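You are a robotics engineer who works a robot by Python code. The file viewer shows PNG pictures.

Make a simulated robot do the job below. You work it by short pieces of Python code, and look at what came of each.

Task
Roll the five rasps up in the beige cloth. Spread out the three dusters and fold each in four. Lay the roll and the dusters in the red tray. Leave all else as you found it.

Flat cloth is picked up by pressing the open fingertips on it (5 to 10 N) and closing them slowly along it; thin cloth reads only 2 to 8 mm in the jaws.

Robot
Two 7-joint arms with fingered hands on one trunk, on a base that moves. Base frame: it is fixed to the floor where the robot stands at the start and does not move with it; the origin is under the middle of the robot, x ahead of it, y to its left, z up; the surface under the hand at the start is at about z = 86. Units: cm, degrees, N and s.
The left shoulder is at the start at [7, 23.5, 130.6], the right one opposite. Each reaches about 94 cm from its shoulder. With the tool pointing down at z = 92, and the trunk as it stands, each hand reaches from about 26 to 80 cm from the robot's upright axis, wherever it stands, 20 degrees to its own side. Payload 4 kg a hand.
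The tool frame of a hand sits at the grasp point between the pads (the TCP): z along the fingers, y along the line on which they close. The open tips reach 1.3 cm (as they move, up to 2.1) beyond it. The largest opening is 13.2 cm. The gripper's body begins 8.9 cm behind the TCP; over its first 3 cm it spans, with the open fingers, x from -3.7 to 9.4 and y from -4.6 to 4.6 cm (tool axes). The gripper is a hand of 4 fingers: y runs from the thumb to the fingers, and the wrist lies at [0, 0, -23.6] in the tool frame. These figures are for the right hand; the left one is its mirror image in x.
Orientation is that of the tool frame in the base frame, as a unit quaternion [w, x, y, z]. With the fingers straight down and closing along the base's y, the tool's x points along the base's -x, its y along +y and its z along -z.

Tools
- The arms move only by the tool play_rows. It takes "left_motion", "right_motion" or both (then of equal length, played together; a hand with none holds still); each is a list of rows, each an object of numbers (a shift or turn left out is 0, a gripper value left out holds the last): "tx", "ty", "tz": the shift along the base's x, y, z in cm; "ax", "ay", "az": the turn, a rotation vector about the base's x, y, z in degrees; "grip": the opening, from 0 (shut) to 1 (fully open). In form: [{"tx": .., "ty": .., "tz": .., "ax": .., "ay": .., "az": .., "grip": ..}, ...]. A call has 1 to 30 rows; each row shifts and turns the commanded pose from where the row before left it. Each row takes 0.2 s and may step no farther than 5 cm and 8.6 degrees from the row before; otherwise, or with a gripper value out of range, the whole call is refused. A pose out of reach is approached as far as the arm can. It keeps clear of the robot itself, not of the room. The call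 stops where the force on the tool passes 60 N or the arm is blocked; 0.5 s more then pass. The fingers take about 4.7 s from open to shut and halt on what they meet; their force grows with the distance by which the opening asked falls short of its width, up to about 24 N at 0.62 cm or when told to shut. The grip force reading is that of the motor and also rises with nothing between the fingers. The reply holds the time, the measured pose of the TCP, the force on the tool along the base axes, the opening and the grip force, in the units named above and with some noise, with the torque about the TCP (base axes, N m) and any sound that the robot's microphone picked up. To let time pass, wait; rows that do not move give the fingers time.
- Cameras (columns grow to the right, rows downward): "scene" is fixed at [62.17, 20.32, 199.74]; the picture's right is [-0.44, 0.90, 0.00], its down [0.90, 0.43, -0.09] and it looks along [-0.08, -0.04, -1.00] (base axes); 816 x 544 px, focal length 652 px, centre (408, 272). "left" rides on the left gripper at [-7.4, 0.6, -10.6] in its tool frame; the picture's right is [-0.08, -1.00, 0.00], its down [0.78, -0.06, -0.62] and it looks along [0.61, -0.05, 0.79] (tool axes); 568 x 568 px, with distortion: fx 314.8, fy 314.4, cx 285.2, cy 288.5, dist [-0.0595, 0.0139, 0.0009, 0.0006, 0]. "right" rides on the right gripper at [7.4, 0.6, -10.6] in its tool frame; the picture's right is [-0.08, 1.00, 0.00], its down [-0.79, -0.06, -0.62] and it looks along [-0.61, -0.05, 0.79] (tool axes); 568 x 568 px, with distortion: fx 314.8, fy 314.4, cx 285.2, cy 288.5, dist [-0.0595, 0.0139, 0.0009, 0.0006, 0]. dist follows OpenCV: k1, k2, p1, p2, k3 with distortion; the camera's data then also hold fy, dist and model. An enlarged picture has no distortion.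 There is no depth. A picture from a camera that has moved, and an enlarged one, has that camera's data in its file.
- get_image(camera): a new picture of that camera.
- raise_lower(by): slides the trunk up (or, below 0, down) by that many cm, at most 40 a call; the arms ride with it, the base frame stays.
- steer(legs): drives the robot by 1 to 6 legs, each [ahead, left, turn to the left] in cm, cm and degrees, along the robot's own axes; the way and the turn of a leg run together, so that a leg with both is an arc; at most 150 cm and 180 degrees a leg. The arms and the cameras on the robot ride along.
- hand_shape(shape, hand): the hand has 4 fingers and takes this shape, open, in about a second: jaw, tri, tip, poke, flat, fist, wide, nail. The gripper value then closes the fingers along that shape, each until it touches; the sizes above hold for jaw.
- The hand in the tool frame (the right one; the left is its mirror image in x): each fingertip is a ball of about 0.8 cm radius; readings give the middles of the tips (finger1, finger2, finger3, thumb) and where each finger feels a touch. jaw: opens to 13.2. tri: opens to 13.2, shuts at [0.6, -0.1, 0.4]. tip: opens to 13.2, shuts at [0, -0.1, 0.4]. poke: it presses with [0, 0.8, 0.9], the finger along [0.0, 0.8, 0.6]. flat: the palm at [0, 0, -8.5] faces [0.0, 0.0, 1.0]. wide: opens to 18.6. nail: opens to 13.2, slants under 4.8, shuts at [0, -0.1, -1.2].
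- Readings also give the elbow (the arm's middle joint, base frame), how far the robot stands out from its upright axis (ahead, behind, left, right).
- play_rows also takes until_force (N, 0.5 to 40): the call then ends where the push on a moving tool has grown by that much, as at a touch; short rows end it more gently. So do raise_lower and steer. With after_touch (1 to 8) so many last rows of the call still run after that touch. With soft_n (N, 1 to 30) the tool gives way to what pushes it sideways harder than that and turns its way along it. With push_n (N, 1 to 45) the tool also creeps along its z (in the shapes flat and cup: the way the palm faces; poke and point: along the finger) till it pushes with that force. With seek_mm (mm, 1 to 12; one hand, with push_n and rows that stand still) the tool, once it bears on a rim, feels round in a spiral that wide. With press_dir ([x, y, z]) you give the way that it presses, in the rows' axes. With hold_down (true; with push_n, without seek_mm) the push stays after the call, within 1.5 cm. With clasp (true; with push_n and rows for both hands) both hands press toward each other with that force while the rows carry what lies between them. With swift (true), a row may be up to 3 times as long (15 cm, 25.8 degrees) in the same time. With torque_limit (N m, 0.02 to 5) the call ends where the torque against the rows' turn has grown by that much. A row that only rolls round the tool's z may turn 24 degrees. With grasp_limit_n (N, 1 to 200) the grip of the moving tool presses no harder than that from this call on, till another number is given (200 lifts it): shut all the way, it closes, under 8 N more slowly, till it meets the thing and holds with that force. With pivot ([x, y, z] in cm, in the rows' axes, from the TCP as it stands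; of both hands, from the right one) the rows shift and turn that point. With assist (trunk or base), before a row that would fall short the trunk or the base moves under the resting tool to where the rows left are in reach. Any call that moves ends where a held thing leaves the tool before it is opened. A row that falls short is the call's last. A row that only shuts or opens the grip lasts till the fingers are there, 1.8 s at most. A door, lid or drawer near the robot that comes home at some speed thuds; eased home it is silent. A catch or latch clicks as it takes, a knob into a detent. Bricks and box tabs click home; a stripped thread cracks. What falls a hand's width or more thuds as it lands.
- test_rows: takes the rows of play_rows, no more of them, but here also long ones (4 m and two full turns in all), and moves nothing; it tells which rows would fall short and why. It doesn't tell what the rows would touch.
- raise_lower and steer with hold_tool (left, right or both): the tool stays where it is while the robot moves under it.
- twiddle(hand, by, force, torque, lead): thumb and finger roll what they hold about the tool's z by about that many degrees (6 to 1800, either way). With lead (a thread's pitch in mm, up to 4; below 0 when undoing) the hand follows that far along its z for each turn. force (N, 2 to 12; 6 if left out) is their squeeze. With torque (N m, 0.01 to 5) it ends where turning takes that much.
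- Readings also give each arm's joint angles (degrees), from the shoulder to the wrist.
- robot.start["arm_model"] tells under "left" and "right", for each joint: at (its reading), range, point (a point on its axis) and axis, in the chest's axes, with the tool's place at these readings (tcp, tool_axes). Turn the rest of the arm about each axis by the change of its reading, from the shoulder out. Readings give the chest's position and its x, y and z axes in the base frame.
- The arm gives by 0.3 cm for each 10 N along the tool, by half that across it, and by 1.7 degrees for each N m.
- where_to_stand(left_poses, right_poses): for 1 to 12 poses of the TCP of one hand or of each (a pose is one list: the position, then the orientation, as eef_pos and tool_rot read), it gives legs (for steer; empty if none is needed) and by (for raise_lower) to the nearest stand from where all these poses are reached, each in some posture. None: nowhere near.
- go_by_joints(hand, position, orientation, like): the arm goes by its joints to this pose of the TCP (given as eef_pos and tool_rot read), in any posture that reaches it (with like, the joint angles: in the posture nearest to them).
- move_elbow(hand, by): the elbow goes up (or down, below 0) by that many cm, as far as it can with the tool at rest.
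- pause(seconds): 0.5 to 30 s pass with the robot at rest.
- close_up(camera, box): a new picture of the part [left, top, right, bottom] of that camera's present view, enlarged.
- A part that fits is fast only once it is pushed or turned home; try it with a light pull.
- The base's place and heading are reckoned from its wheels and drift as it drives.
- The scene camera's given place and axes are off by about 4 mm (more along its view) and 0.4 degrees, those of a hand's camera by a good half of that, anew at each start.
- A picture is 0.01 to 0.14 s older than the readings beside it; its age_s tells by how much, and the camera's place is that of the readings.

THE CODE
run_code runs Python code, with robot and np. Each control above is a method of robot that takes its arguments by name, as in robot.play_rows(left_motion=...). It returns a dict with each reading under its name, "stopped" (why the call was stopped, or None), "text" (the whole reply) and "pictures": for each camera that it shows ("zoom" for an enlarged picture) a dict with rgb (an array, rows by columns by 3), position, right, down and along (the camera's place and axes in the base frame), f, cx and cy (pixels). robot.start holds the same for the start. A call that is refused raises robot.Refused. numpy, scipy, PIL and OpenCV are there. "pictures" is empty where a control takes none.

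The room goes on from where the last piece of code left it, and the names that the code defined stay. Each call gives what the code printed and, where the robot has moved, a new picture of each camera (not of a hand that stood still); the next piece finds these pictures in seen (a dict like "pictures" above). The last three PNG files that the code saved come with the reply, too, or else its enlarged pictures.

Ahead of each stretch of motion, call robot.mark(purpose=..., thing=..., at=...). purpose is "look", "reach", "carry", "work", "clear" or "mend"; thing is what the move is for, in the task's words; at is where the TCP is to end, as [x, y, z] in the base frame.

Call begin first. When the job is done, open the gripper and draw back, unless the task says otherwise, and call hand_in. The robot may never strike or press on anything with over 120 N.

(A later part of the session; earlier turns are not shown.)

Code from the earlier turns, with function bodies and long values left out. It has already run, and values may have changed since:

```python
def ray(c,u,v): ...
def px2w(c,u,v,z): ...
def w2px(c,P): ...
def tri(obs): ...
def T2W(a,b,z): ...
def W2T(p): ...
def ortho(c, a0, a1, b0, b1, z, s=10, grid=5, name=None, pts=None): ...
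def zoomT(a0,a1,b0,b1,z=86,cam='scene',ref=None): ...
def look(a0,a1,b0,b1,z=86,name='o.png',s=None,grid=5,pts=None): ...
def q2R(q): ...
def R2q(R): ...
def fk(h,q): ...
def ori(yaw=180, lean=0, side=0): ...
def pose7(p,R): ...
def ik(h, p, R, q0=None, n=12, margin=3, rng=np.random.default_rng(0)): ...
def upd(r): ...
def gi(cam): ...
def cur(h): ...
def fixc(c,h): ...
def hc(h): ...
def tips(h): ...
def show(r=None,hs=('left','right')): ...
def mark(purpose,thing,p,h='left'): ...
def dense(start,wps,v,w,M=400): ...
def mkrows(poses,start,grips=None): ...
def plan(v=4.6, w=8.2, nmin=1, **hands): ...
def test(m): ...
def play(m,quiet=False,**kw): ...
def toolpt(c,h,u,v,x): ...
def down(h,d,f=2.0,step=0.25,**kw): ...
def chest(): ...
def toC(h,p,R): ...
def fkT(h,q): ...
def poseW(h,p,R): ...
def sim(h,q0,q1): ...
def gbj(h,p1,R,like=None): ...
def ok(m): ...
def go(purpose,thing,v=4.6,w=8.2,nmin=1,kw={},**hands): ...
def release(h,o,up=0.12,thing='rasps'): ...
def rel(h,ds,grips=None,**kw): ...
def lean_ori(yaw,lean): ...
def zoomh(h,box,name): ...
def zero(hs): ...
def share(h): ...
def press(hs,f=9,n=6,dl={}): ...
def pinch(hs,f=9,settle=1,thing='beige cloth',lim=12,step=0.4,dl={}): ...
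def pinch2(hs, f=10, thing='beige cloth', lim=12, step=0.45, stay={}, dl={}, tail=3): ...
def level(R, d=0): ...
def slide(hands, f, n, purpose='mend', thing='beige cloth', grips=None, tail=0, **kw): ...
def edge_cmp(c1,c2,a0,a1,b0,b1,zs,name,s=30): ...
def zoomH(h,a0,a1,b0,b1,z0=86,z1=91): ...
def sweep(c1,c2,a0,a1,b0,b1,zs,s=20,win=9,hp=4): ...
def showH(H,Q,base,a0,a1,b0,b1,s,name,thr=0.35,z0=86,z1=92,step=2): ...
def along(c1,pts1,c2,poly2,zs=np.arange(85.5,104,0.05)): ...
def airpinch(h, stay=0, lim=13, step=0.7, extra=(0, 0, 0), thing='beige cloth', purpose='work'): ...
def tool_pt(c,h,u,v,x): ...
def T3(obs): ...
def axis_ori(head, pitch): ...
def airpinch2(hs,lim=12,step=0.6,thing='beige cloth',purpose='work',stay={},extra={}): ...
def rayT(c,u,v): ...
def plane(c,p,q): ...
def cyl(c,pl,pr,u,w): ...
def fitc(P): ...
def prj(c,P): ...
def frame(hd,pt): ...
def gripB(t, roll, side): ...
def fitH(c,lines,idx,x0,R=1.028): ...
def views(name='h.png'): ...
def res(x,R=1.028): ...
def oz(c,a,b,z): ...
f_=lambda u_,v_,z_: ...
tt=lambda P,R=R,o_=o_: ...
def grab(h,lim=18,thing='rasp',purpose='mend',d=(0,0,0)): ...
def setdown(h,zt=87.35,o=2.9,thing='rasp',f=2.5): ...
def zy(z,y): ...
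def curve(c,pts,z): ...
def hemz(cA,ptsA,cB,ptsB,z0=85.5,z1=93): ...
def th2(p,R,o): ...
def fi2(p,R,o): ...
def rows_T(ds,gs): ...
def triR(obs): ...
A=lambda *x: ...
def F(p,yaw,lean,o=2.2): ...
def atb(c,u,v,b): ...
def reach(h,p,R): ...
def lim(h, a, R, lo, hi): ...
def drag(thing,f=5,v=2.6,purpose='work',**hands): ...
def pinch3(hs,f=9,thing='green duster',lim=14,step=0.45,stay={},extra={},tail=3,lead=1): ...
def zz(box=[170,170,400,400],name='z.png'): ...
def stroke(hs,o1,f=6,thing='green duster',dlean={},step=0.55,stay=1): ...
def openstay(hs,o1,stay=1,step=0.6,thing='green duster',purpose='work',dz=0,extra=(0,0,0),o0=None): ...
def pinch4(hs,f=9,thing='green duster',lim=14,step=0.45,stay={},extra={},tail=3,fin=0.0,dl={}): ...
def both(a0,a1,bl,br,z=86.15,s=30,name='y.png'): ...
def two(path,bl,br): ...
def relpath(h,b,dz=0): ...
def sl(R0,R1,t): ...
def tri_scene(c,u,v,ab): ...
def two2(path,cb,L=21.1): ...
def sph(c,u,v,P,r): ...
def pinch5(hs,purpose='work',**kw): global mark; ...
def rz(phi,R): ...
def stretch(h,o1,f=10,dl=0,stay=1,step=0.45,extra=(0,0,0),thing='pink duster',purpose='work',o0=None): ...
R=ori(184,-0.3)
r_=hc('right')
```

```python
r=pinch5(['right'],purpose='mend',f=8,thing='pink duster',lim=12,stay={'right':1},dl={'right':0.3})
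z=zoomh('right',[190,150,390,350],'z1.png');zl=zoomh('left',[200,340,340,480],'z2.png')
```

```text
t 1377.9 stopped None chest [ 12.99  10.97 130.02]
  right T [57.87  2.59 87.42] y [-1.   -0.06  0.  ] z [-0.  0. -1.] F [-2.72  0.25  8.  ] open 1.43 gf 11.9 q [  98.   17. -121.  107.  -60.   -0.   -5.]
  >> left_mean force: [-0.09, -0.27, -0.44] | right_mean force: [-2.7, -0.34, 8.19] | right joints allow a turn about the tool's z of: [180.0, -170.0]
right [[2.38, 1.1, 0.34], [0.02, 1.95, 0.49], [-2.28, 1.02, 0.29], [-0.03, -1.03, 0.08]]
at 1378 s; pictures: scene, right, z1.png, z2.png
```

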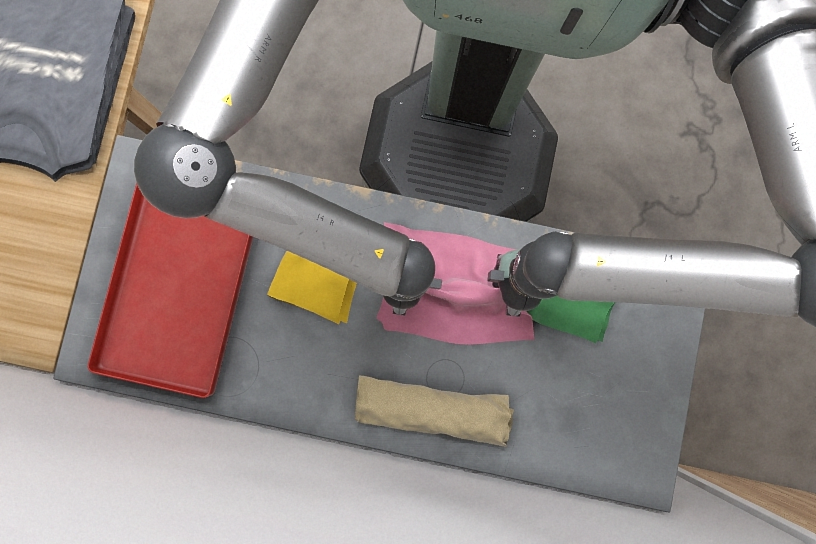

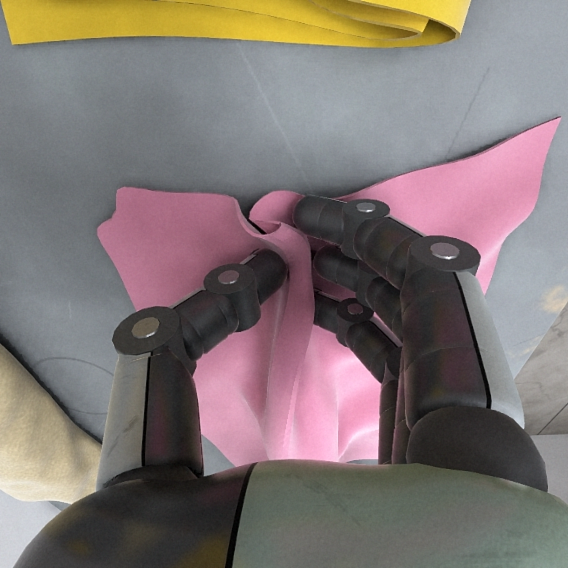

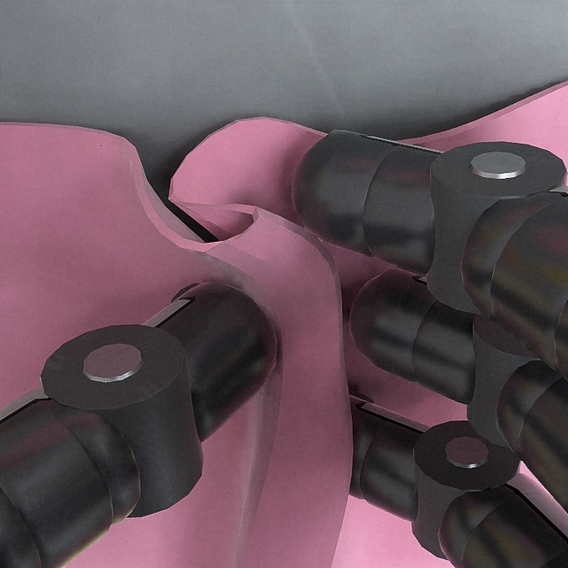

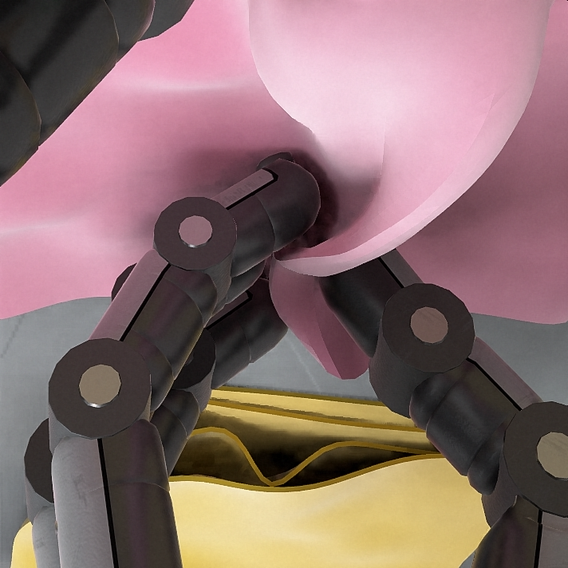

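```python
mark('work','pink duster',A(57.9,2.5,91),'right')
r=rel('right',[(0,0,0.2),(0,0,0.2),(0,0,0.3),(0,0,0.5),(0,0,0.8),(-0.2,-0.1,1.2)])
print(r['right_fingertips'])
if not r['stopped']:
    W2=two2([(58,96,185,5)],10.3,18.4);W3=two2([(62,100.2,181.5,10),(66.5,101,180,14)],9.2,18.9)
    W={h:W2[h]+W3[h] for h in W2}
    r=go('work','pink duster',v=2.4,w=6,**W)
l_,r_=views('h.png')
c,_=look(45,85,-15,35,name='o.png')
```

```text
t 1379.8 stopped None chest [ 13.09  10.94 130.  ]
  right T [57.65  2.44 90.36] y [-1.   -0.06 -0.  ] z [ 0.  0. -1.] F [-1.41  0.13  0.8 ] open 0.63 gf 11.9 q [ 101.   18. -119.  110.  -63.    1.   -4.]
  >> right joints allow a turn about the tool's z of: [180.0, -180.0]
[[2.31, 0.61, 0.31], [-0.02, 1.27, 0.44], [-2.32, 0.66, 0.23], [0.01, -0.49, 0.0]]
t 1382.4 stopped None chest [ 13.13  10.93 130.08]
  left T [ 66.51  18.66 100.99] y [-0.97  0.   -0.24] z [ 0.24  0.   -0.97] F [-0.06 -1.53  0.2 ] open 0.15 gf 12.7 q [ 115.   22. -119.  112.  -63.    0.   -2.]
  right T [ 66.61  -0.22 101.17] y [-0.97  0.   -0.24] z [ 0.24 -0.   -0.97] F [-0.37  1.43  0.3 ] open 0.36 gf 11.8 q [ 113.   24. -115.  111.  -67.    0.   -4.]
  >> left joints allow a turn about the tool's z of: [180.0, -180.0] | right joints allow a turn about the tool's z of: [180.0, -180.0]
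at 1384 s; pictures: scene, right, left, h.png, o.png
```

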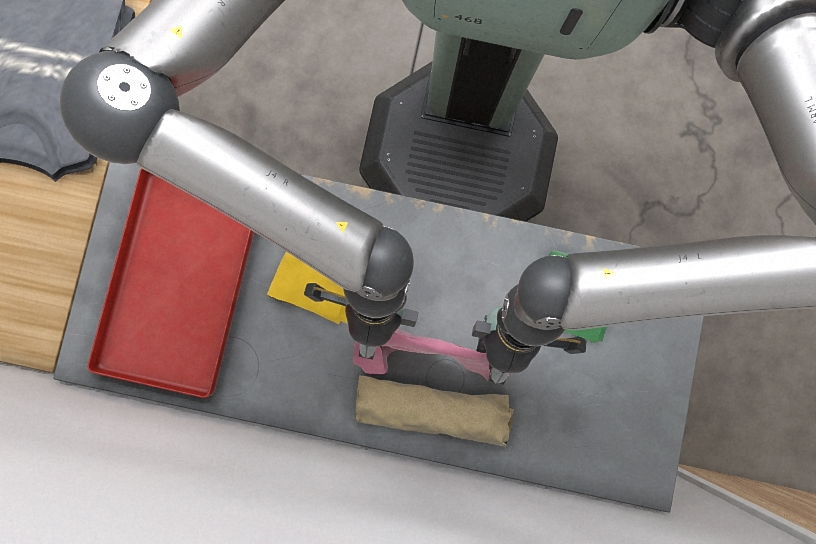

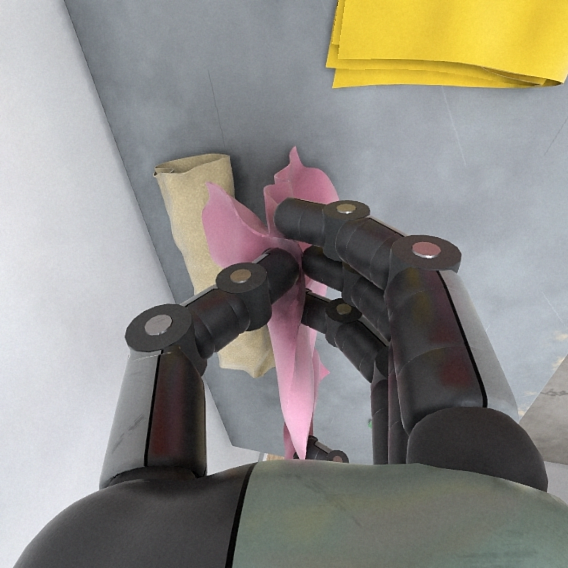

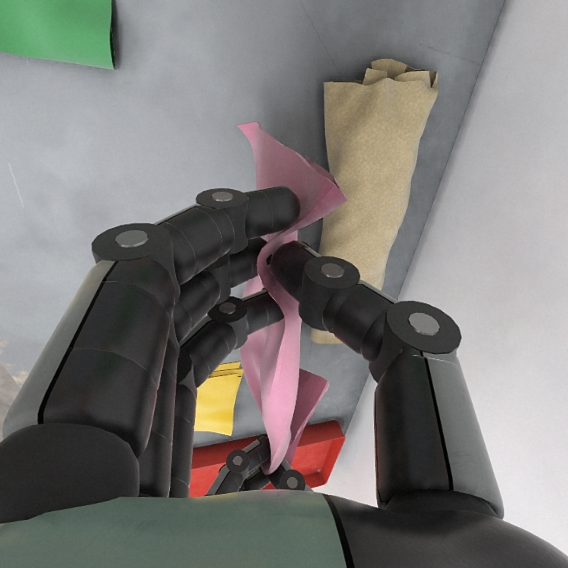

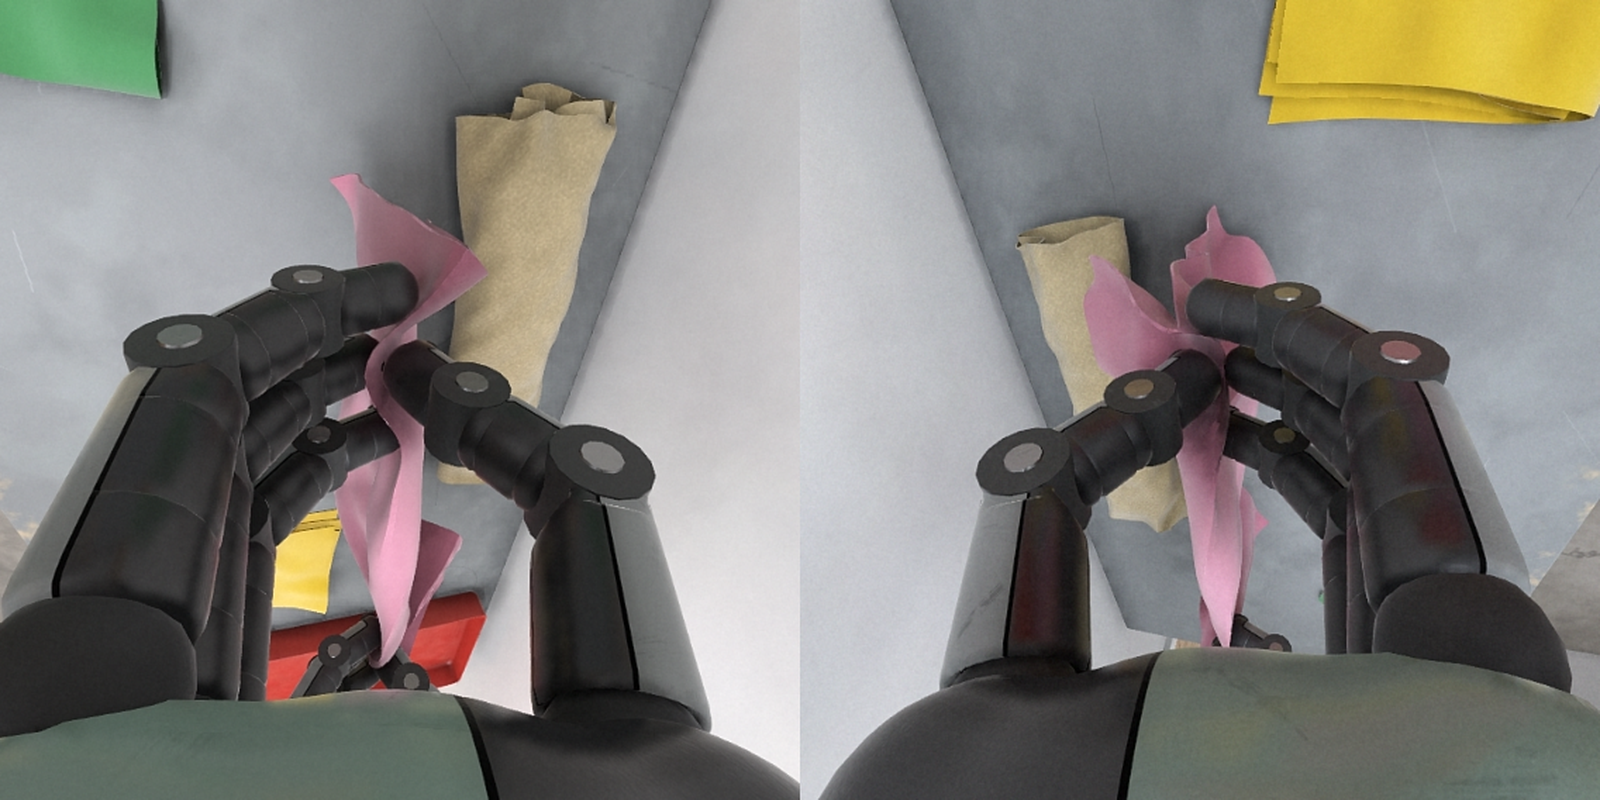

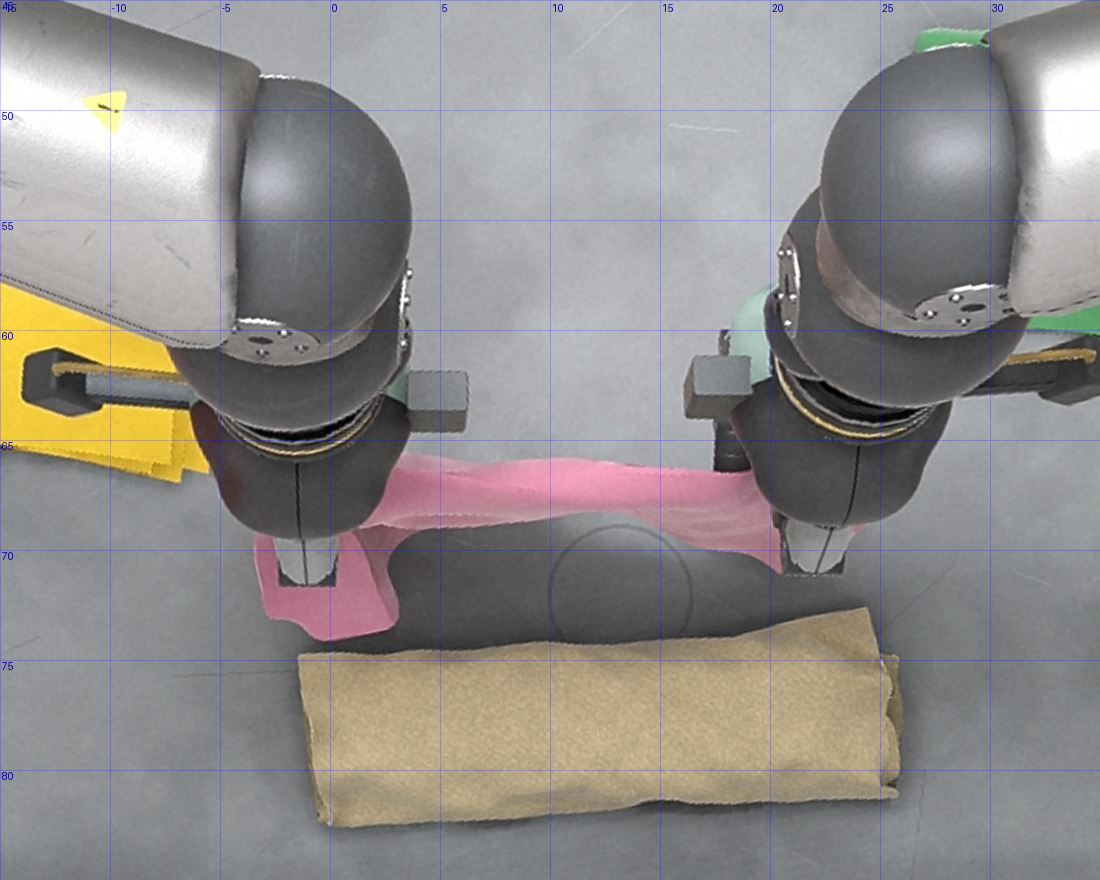

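```python
W=two2([(66.3,98.3,180,19),(62,96.0,180,20),(56.5,91.9,180,20)],9.2,18.8)
r=go('work','pink duster',v=2.0,w=6,**W)
l_,r_=views('h.png')
c,_=look(45,80,-12,32,name='o.png')
```

```text
t 1386.1 stopped None chest [ 13.07  10.91 129.95]
  left T [56.51 18.6  91.85] y [-0.94 -0.   -0.34] z [ 0.34 -0.   -0.94] F [-0.31 -1.26  0.2 ] open 0.0 gf 12.0 q [ 106.   17. -125.  129.  -63.  -25.   17.]
  right T [56.59 -0.25 91.96] y [-0.94 -0.   -0.34] z [ 0.34  0.   -0.94] F [-0.08  1.36  0.5 ] open 0.36 gf 12.0 q [ 104.   19. -122.  129.  -66.  -25.   16.]
  >> left joints allow a turn about the tool's z of: [190.0, -160.0] | right joints allow a turn about the tool's z of: [160.0, -190.0]
at 1386 s; pictures: scene, right, left, h.png, o.png
```

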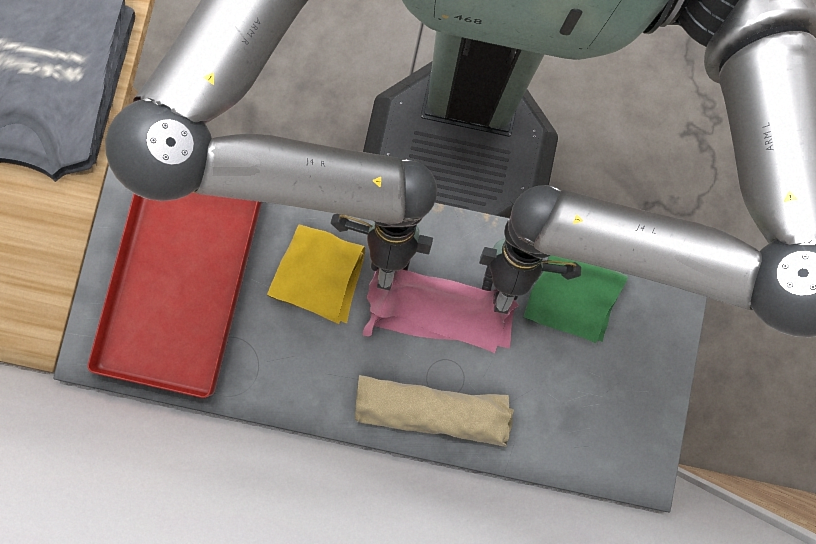

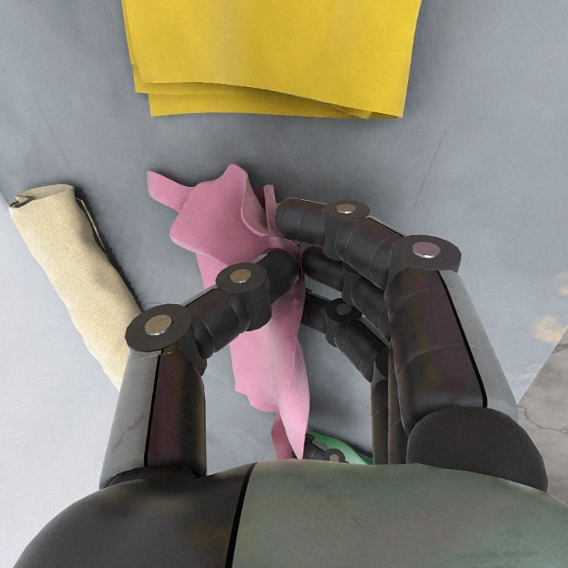

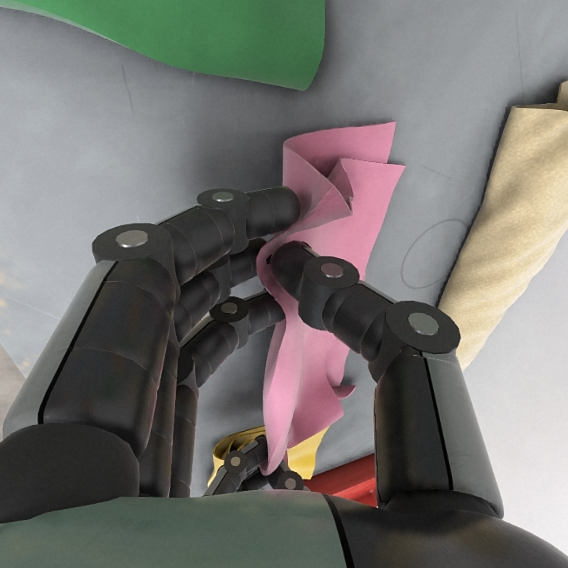

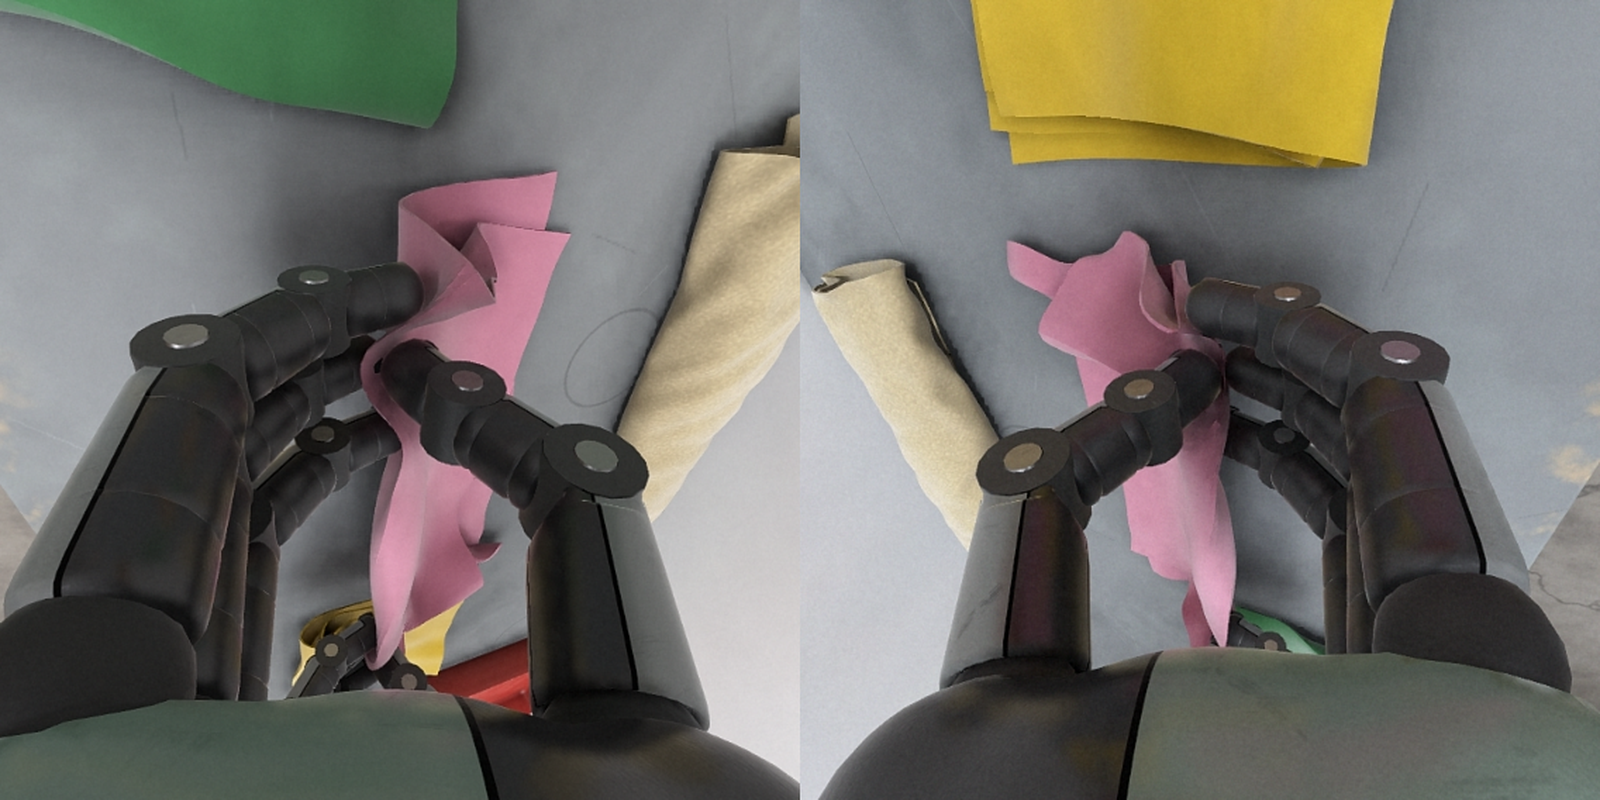

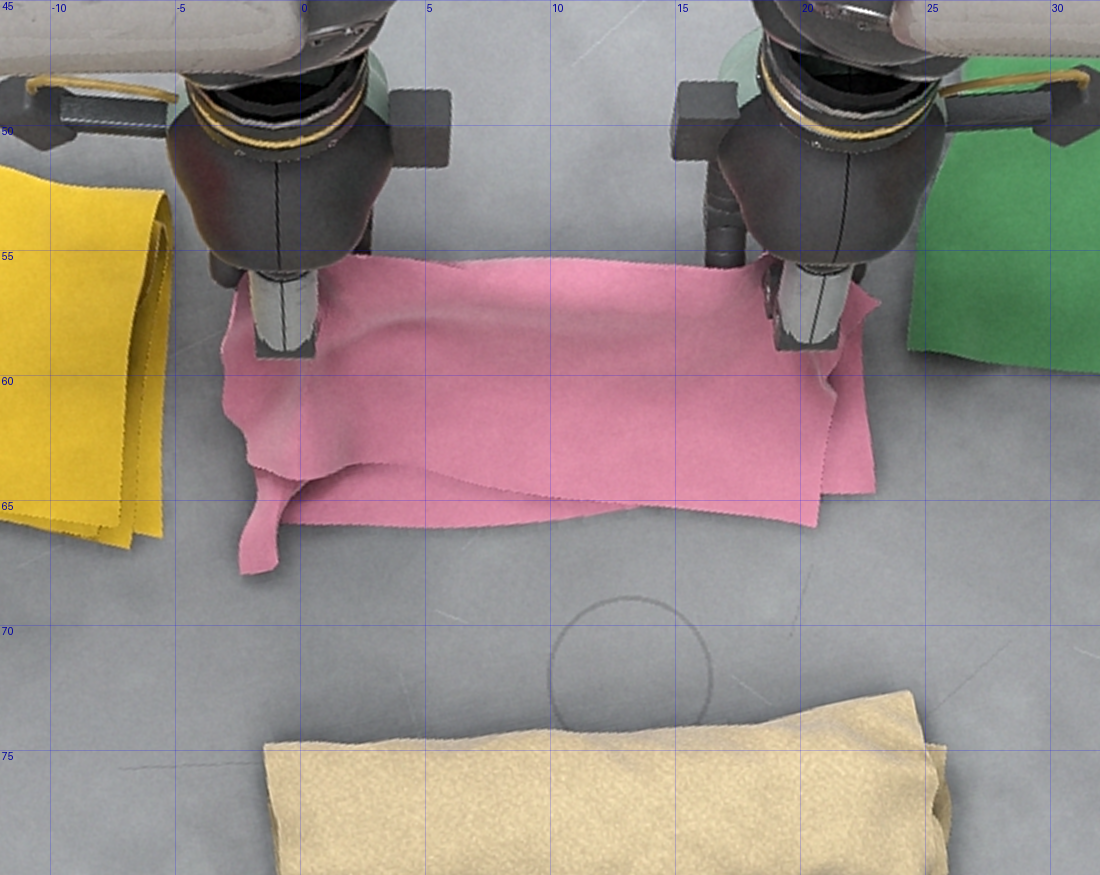

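```python
W=two2([(53.5,89.6,180,20),(51.3,88.2,180,18)],9.2,18.8)
r=go('work','pink duster',v=1.8,w=6,**W)
l_,r_=views('h.png')
c,_=look(45,75,-12,32,name='o.png')
```

```text
t 1388.0 stopped None chest [ 13.06  10.93 129.95]
  left T [51.28 18.61 88.25] y [-0.95 -0.   -0.31] z [ 0.31 -0.   -0.95] F [-0.09 -1.21  0.2 ] open 0.0 gf 12.2 q [ 100.   13. -127.  132.  -64.  -32.   25.]
  right T [51.45 -0.14 88.33] y [-0.95 -0.   -0.31] z [ 0.31 -0.01 -0.95] F [-0.08  1.36  1.  ] open 0.36 gf 12.0 q [  99.   15. -125.  132.  -67.  -31.   24.]
  >> left joints allow a turn about the tool's z of: [200.0, -150.0] | right joints allow a turn about the tool's z of: [150.0, -200.0]
at 1388 s; pictures: scene, right, left, h.png, o.png
```

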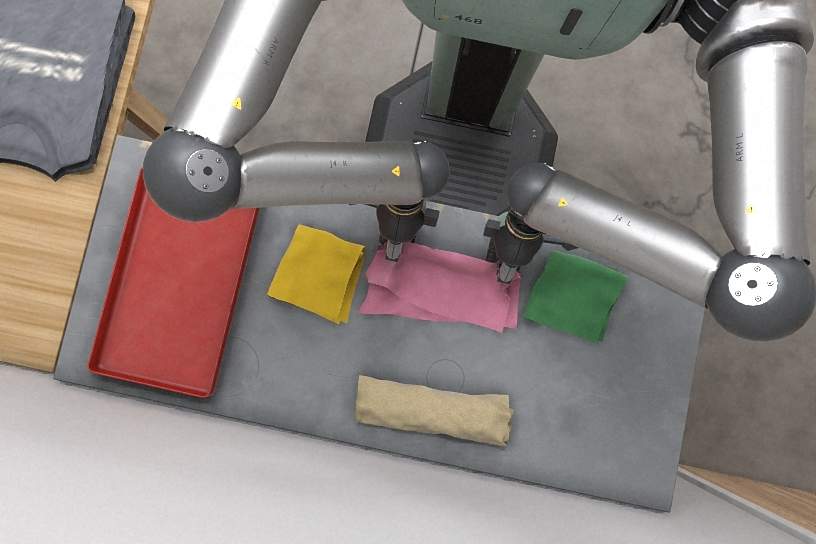

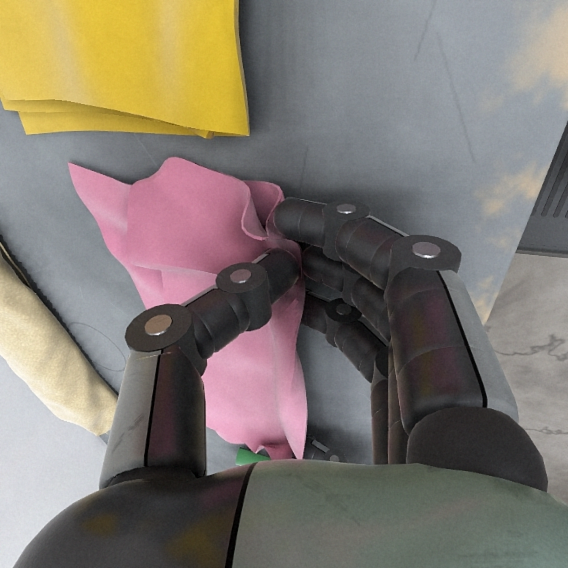

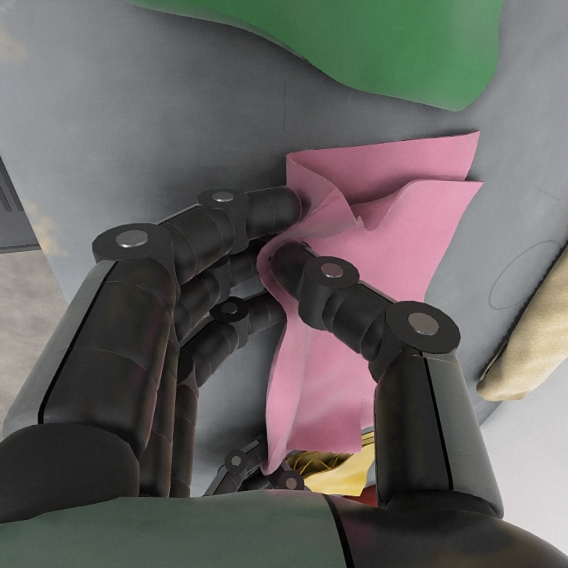

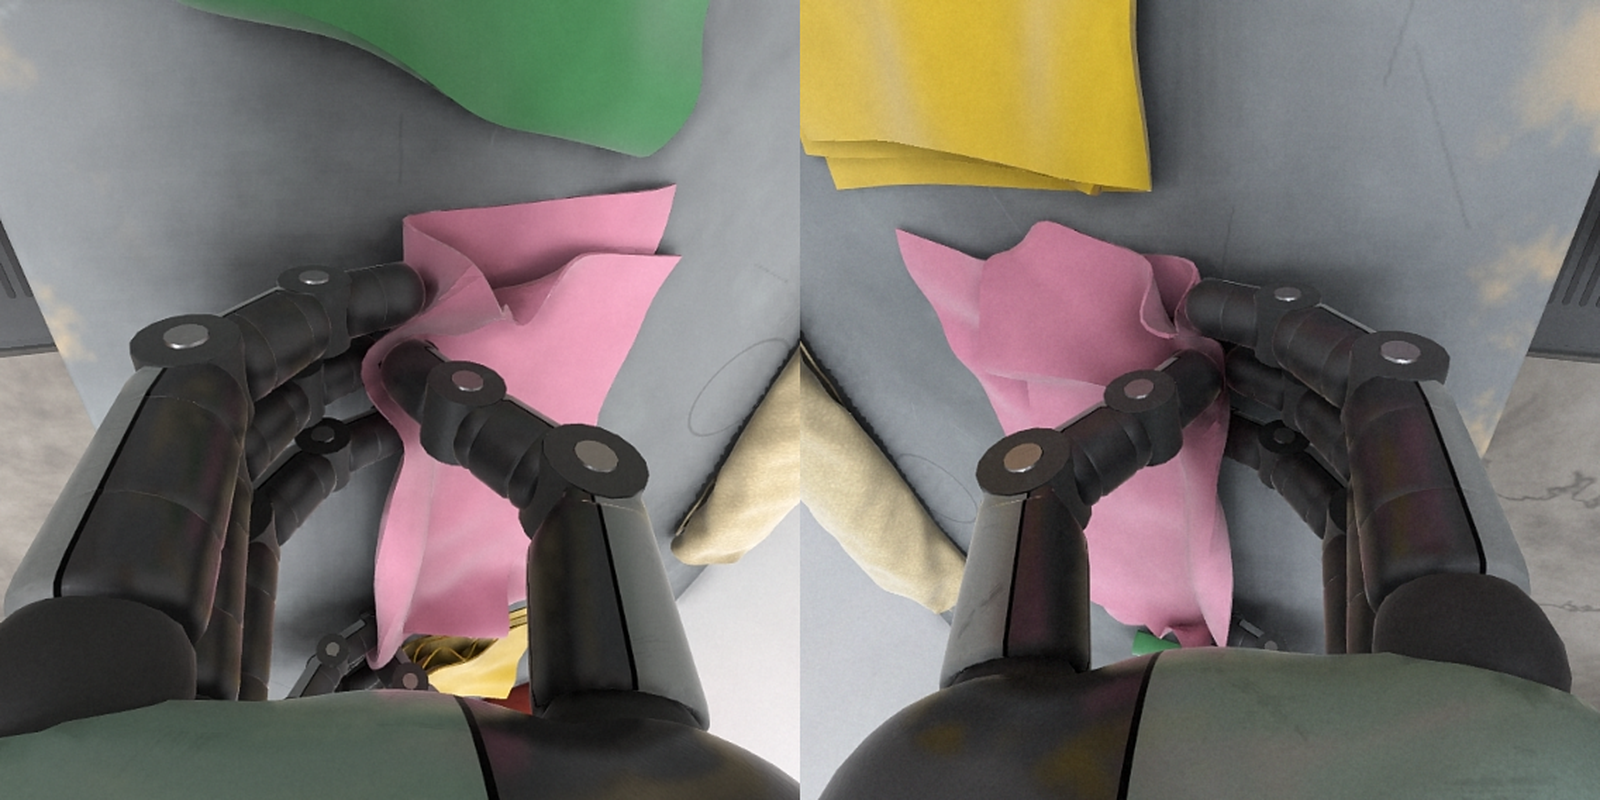

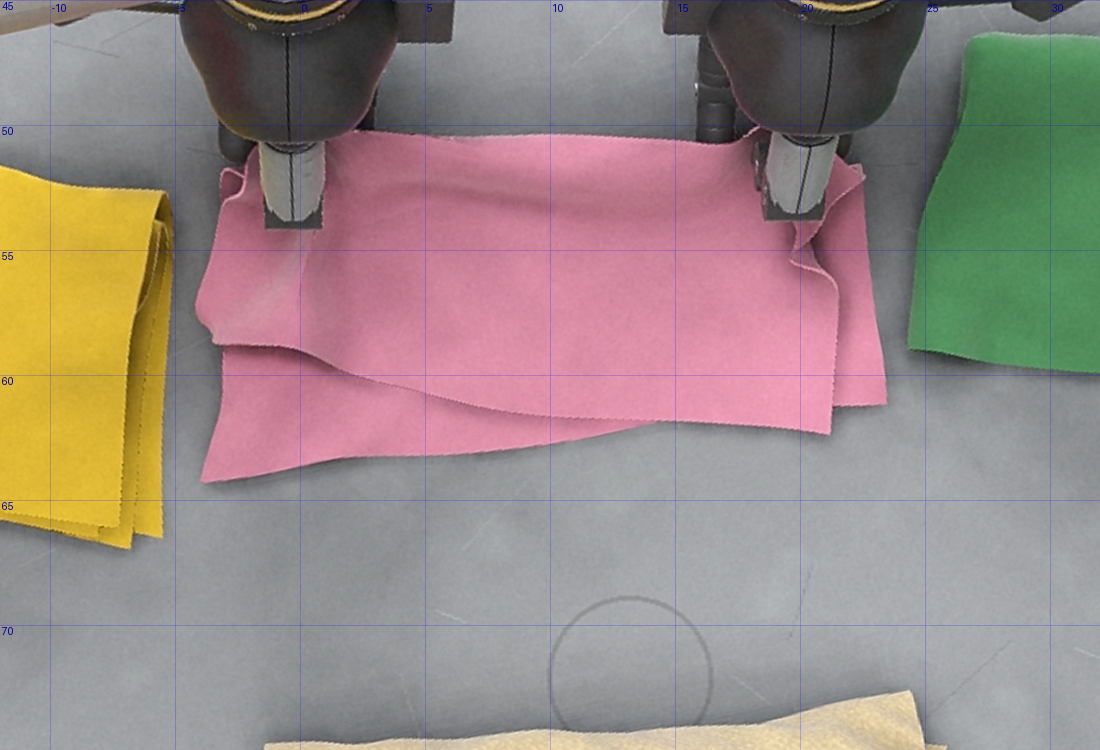

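```python
r=go('clear','pink duster',v=1.2,w=5,left=relpath('left',18.7),right=relpath('right',-0.15,0.12))
pl,Rl=cur('left');pr,Rr=cur('right')
r=go('clear','pink duster',v=3,w=8,left=[(pl+A(-0.3,0.3,3),ori(180,5),3.6),(A(49,22,96),ori(180,6),3.6)],right=[(pr+A(-0.3,0,3),ori(180,5),3.6),(A(50,-2,96),ori(180,8),3.6)])
l_,r_=views('h.png')
c,_=look(42,72,-12,32,name='o.png')
```

```text
t 1389.8 stopped None chest [ 13.05  10.9  129.95]
  left T [46.33 18.71 88.27] y [-1.    0.   -0.09] z [ 0.09 -0.   -1.  ] F [-0.17  0.14 -0.2 ] open 3.42 gf 0.0 q [  99.   17. -124.  133.  -62.  -18.   20.]
  right T [46.52 -0.25 88.47] y [-1.    0.   -0.09] z [ 0.09  0.   -1.  ] F [-0.29 -0.34  1.1 ] open 3.49 gf 0.1 q [  98.   19. -121.  133.  -65.  -18.   19.]
  >> left joints allow a turn about the tool's z of: [190.0, -150.0] | right joints allow a turn about the tool's z of: [150.0, -190.0]
t 1391.5 stopped None chest [ 13.05  10.94 130.58]
  left T [48.99 21.96 96.05] y [-0.99  0.   -0.1 ] z [ 0.1   0.   -0.99] F [-0.53 -0.08 -0.1 ] open 3.42 gf 0.0 q [ 110.   26. -120.  138.  -65.   -8.   16.]
  right T [50.05 -1.92 96.01] y [-0.99  0.   -0.14] z [ 0.14  0.   -0.99] F [-1.16 -0.13  0.7 ] open 3.49 gf 0.1 q [ 108.   26. -116.  137.  -68.  -10.   18.]
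  >> left joints allow a turn about the tool's z of: [190.0, -150.0] | right joints allow a turn about the tool's z of: [150.0, -190.0]
at 1391 s; pictures: scene, right, left, h.png, o.png
```

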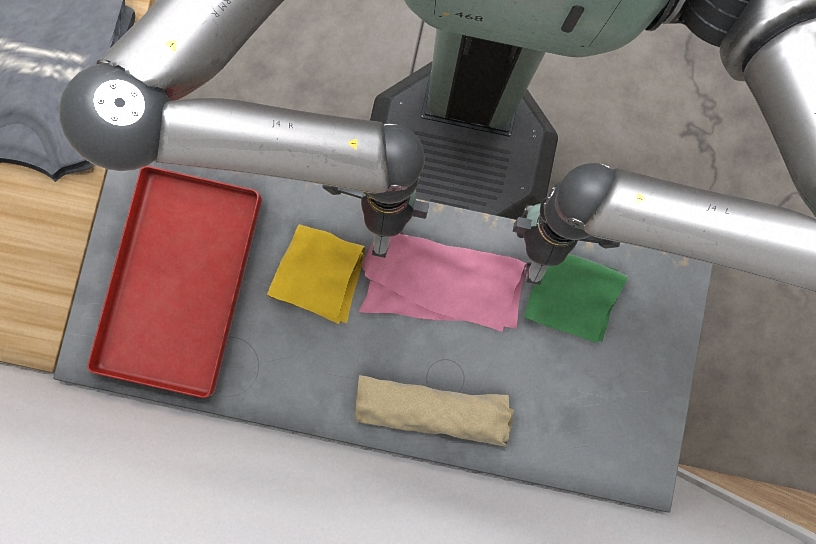

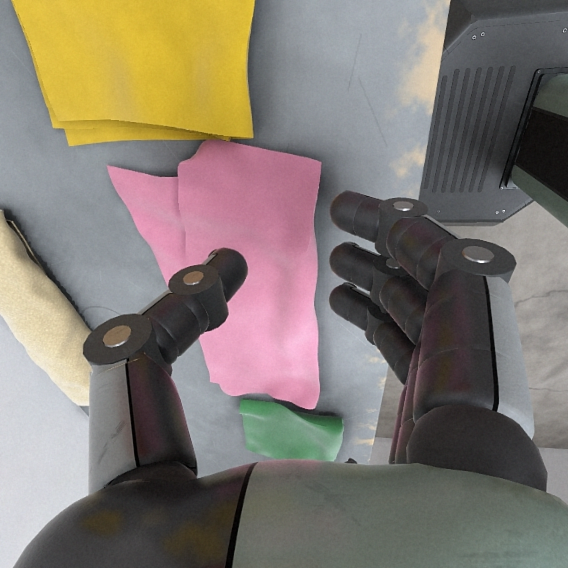

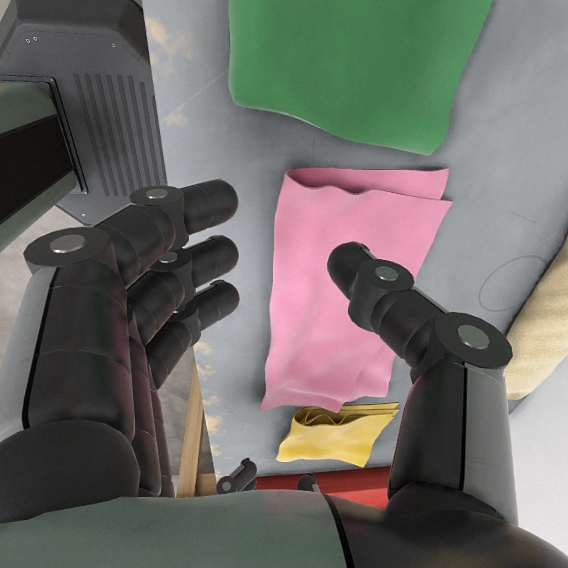

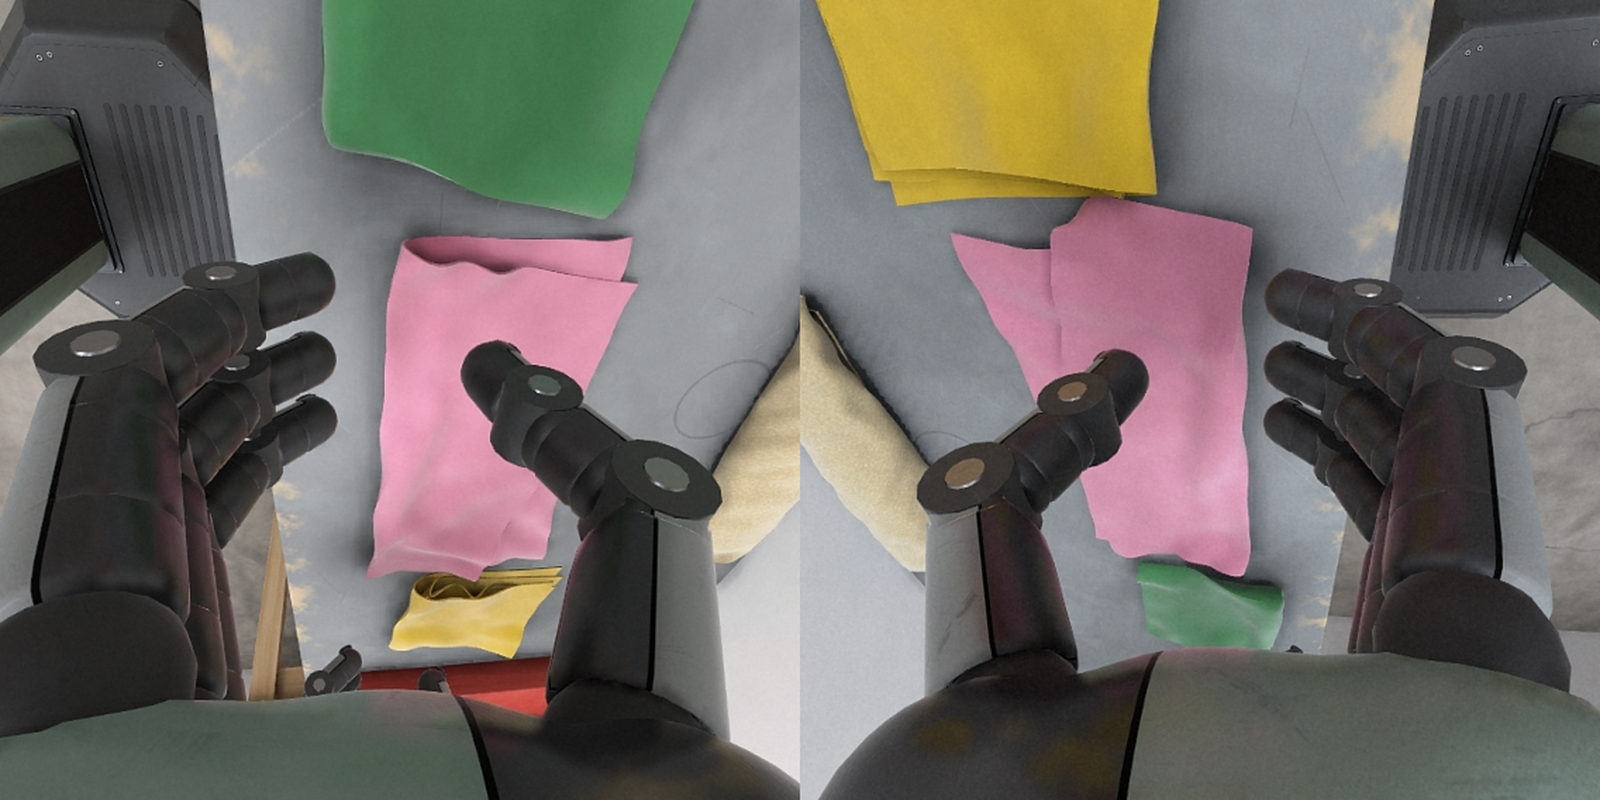

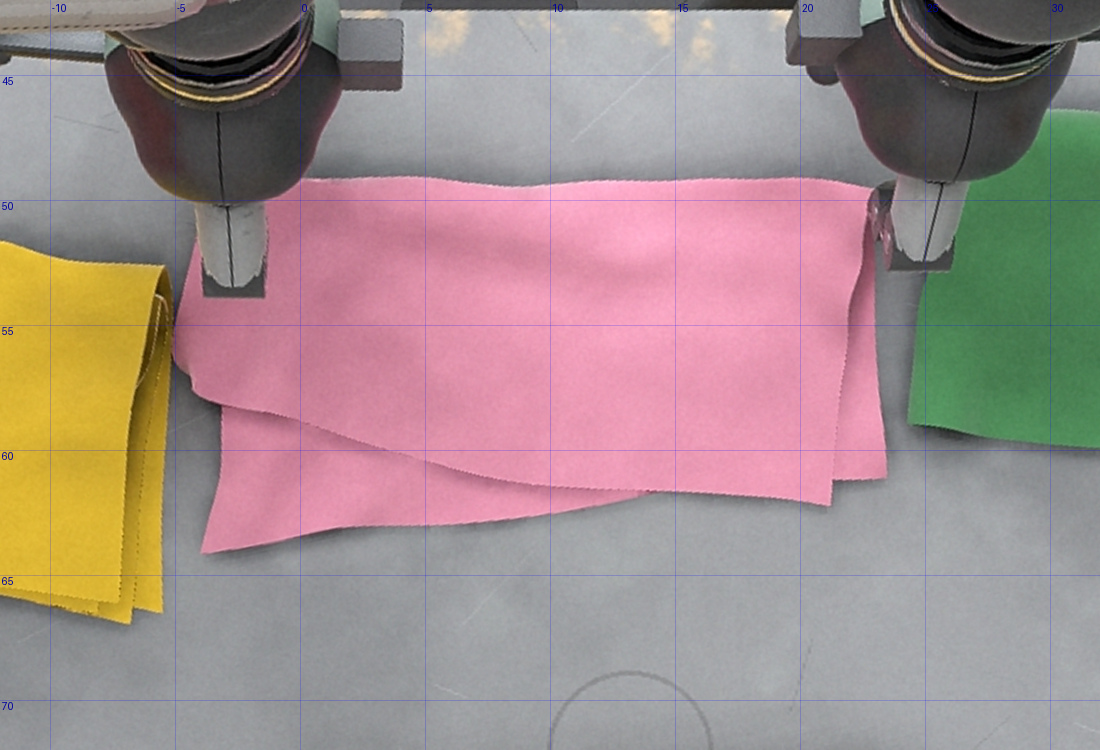

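```python
print(tri_scene(r_,207,140,(55.9,-5.15)),tri_scene(r_,179,163,(57.9,-4.0)),tri_scene(r_,177,177,(58.2,-3.1)),tri_scene(r_,320,161,(49.1,-3.0)))
z=zoomh('right',[140,110,260,230],'z1.png')
c,_=look(48,68,-12,8,name='o.png',grid=1)
ortho(r_,48,68,-12,8,86.3,s=40,grid=1,name='z.png')
```

```text
(array([56.01, -5.21, 86.52]), array([55.94, -5.1 , 86.52])) (array([58.04, -4.05, 86.98]), array([57.96, -3.92, 86.98])) (array([58.38, -3.19, 87.11]), array([58.27, -3.02, 87.1 ])) (array([49.15, -3.17, 85.01]), array([48.96, -3.07, 85.03]))
at 1391 s; pictures: z1.png, o.png, z.png
```

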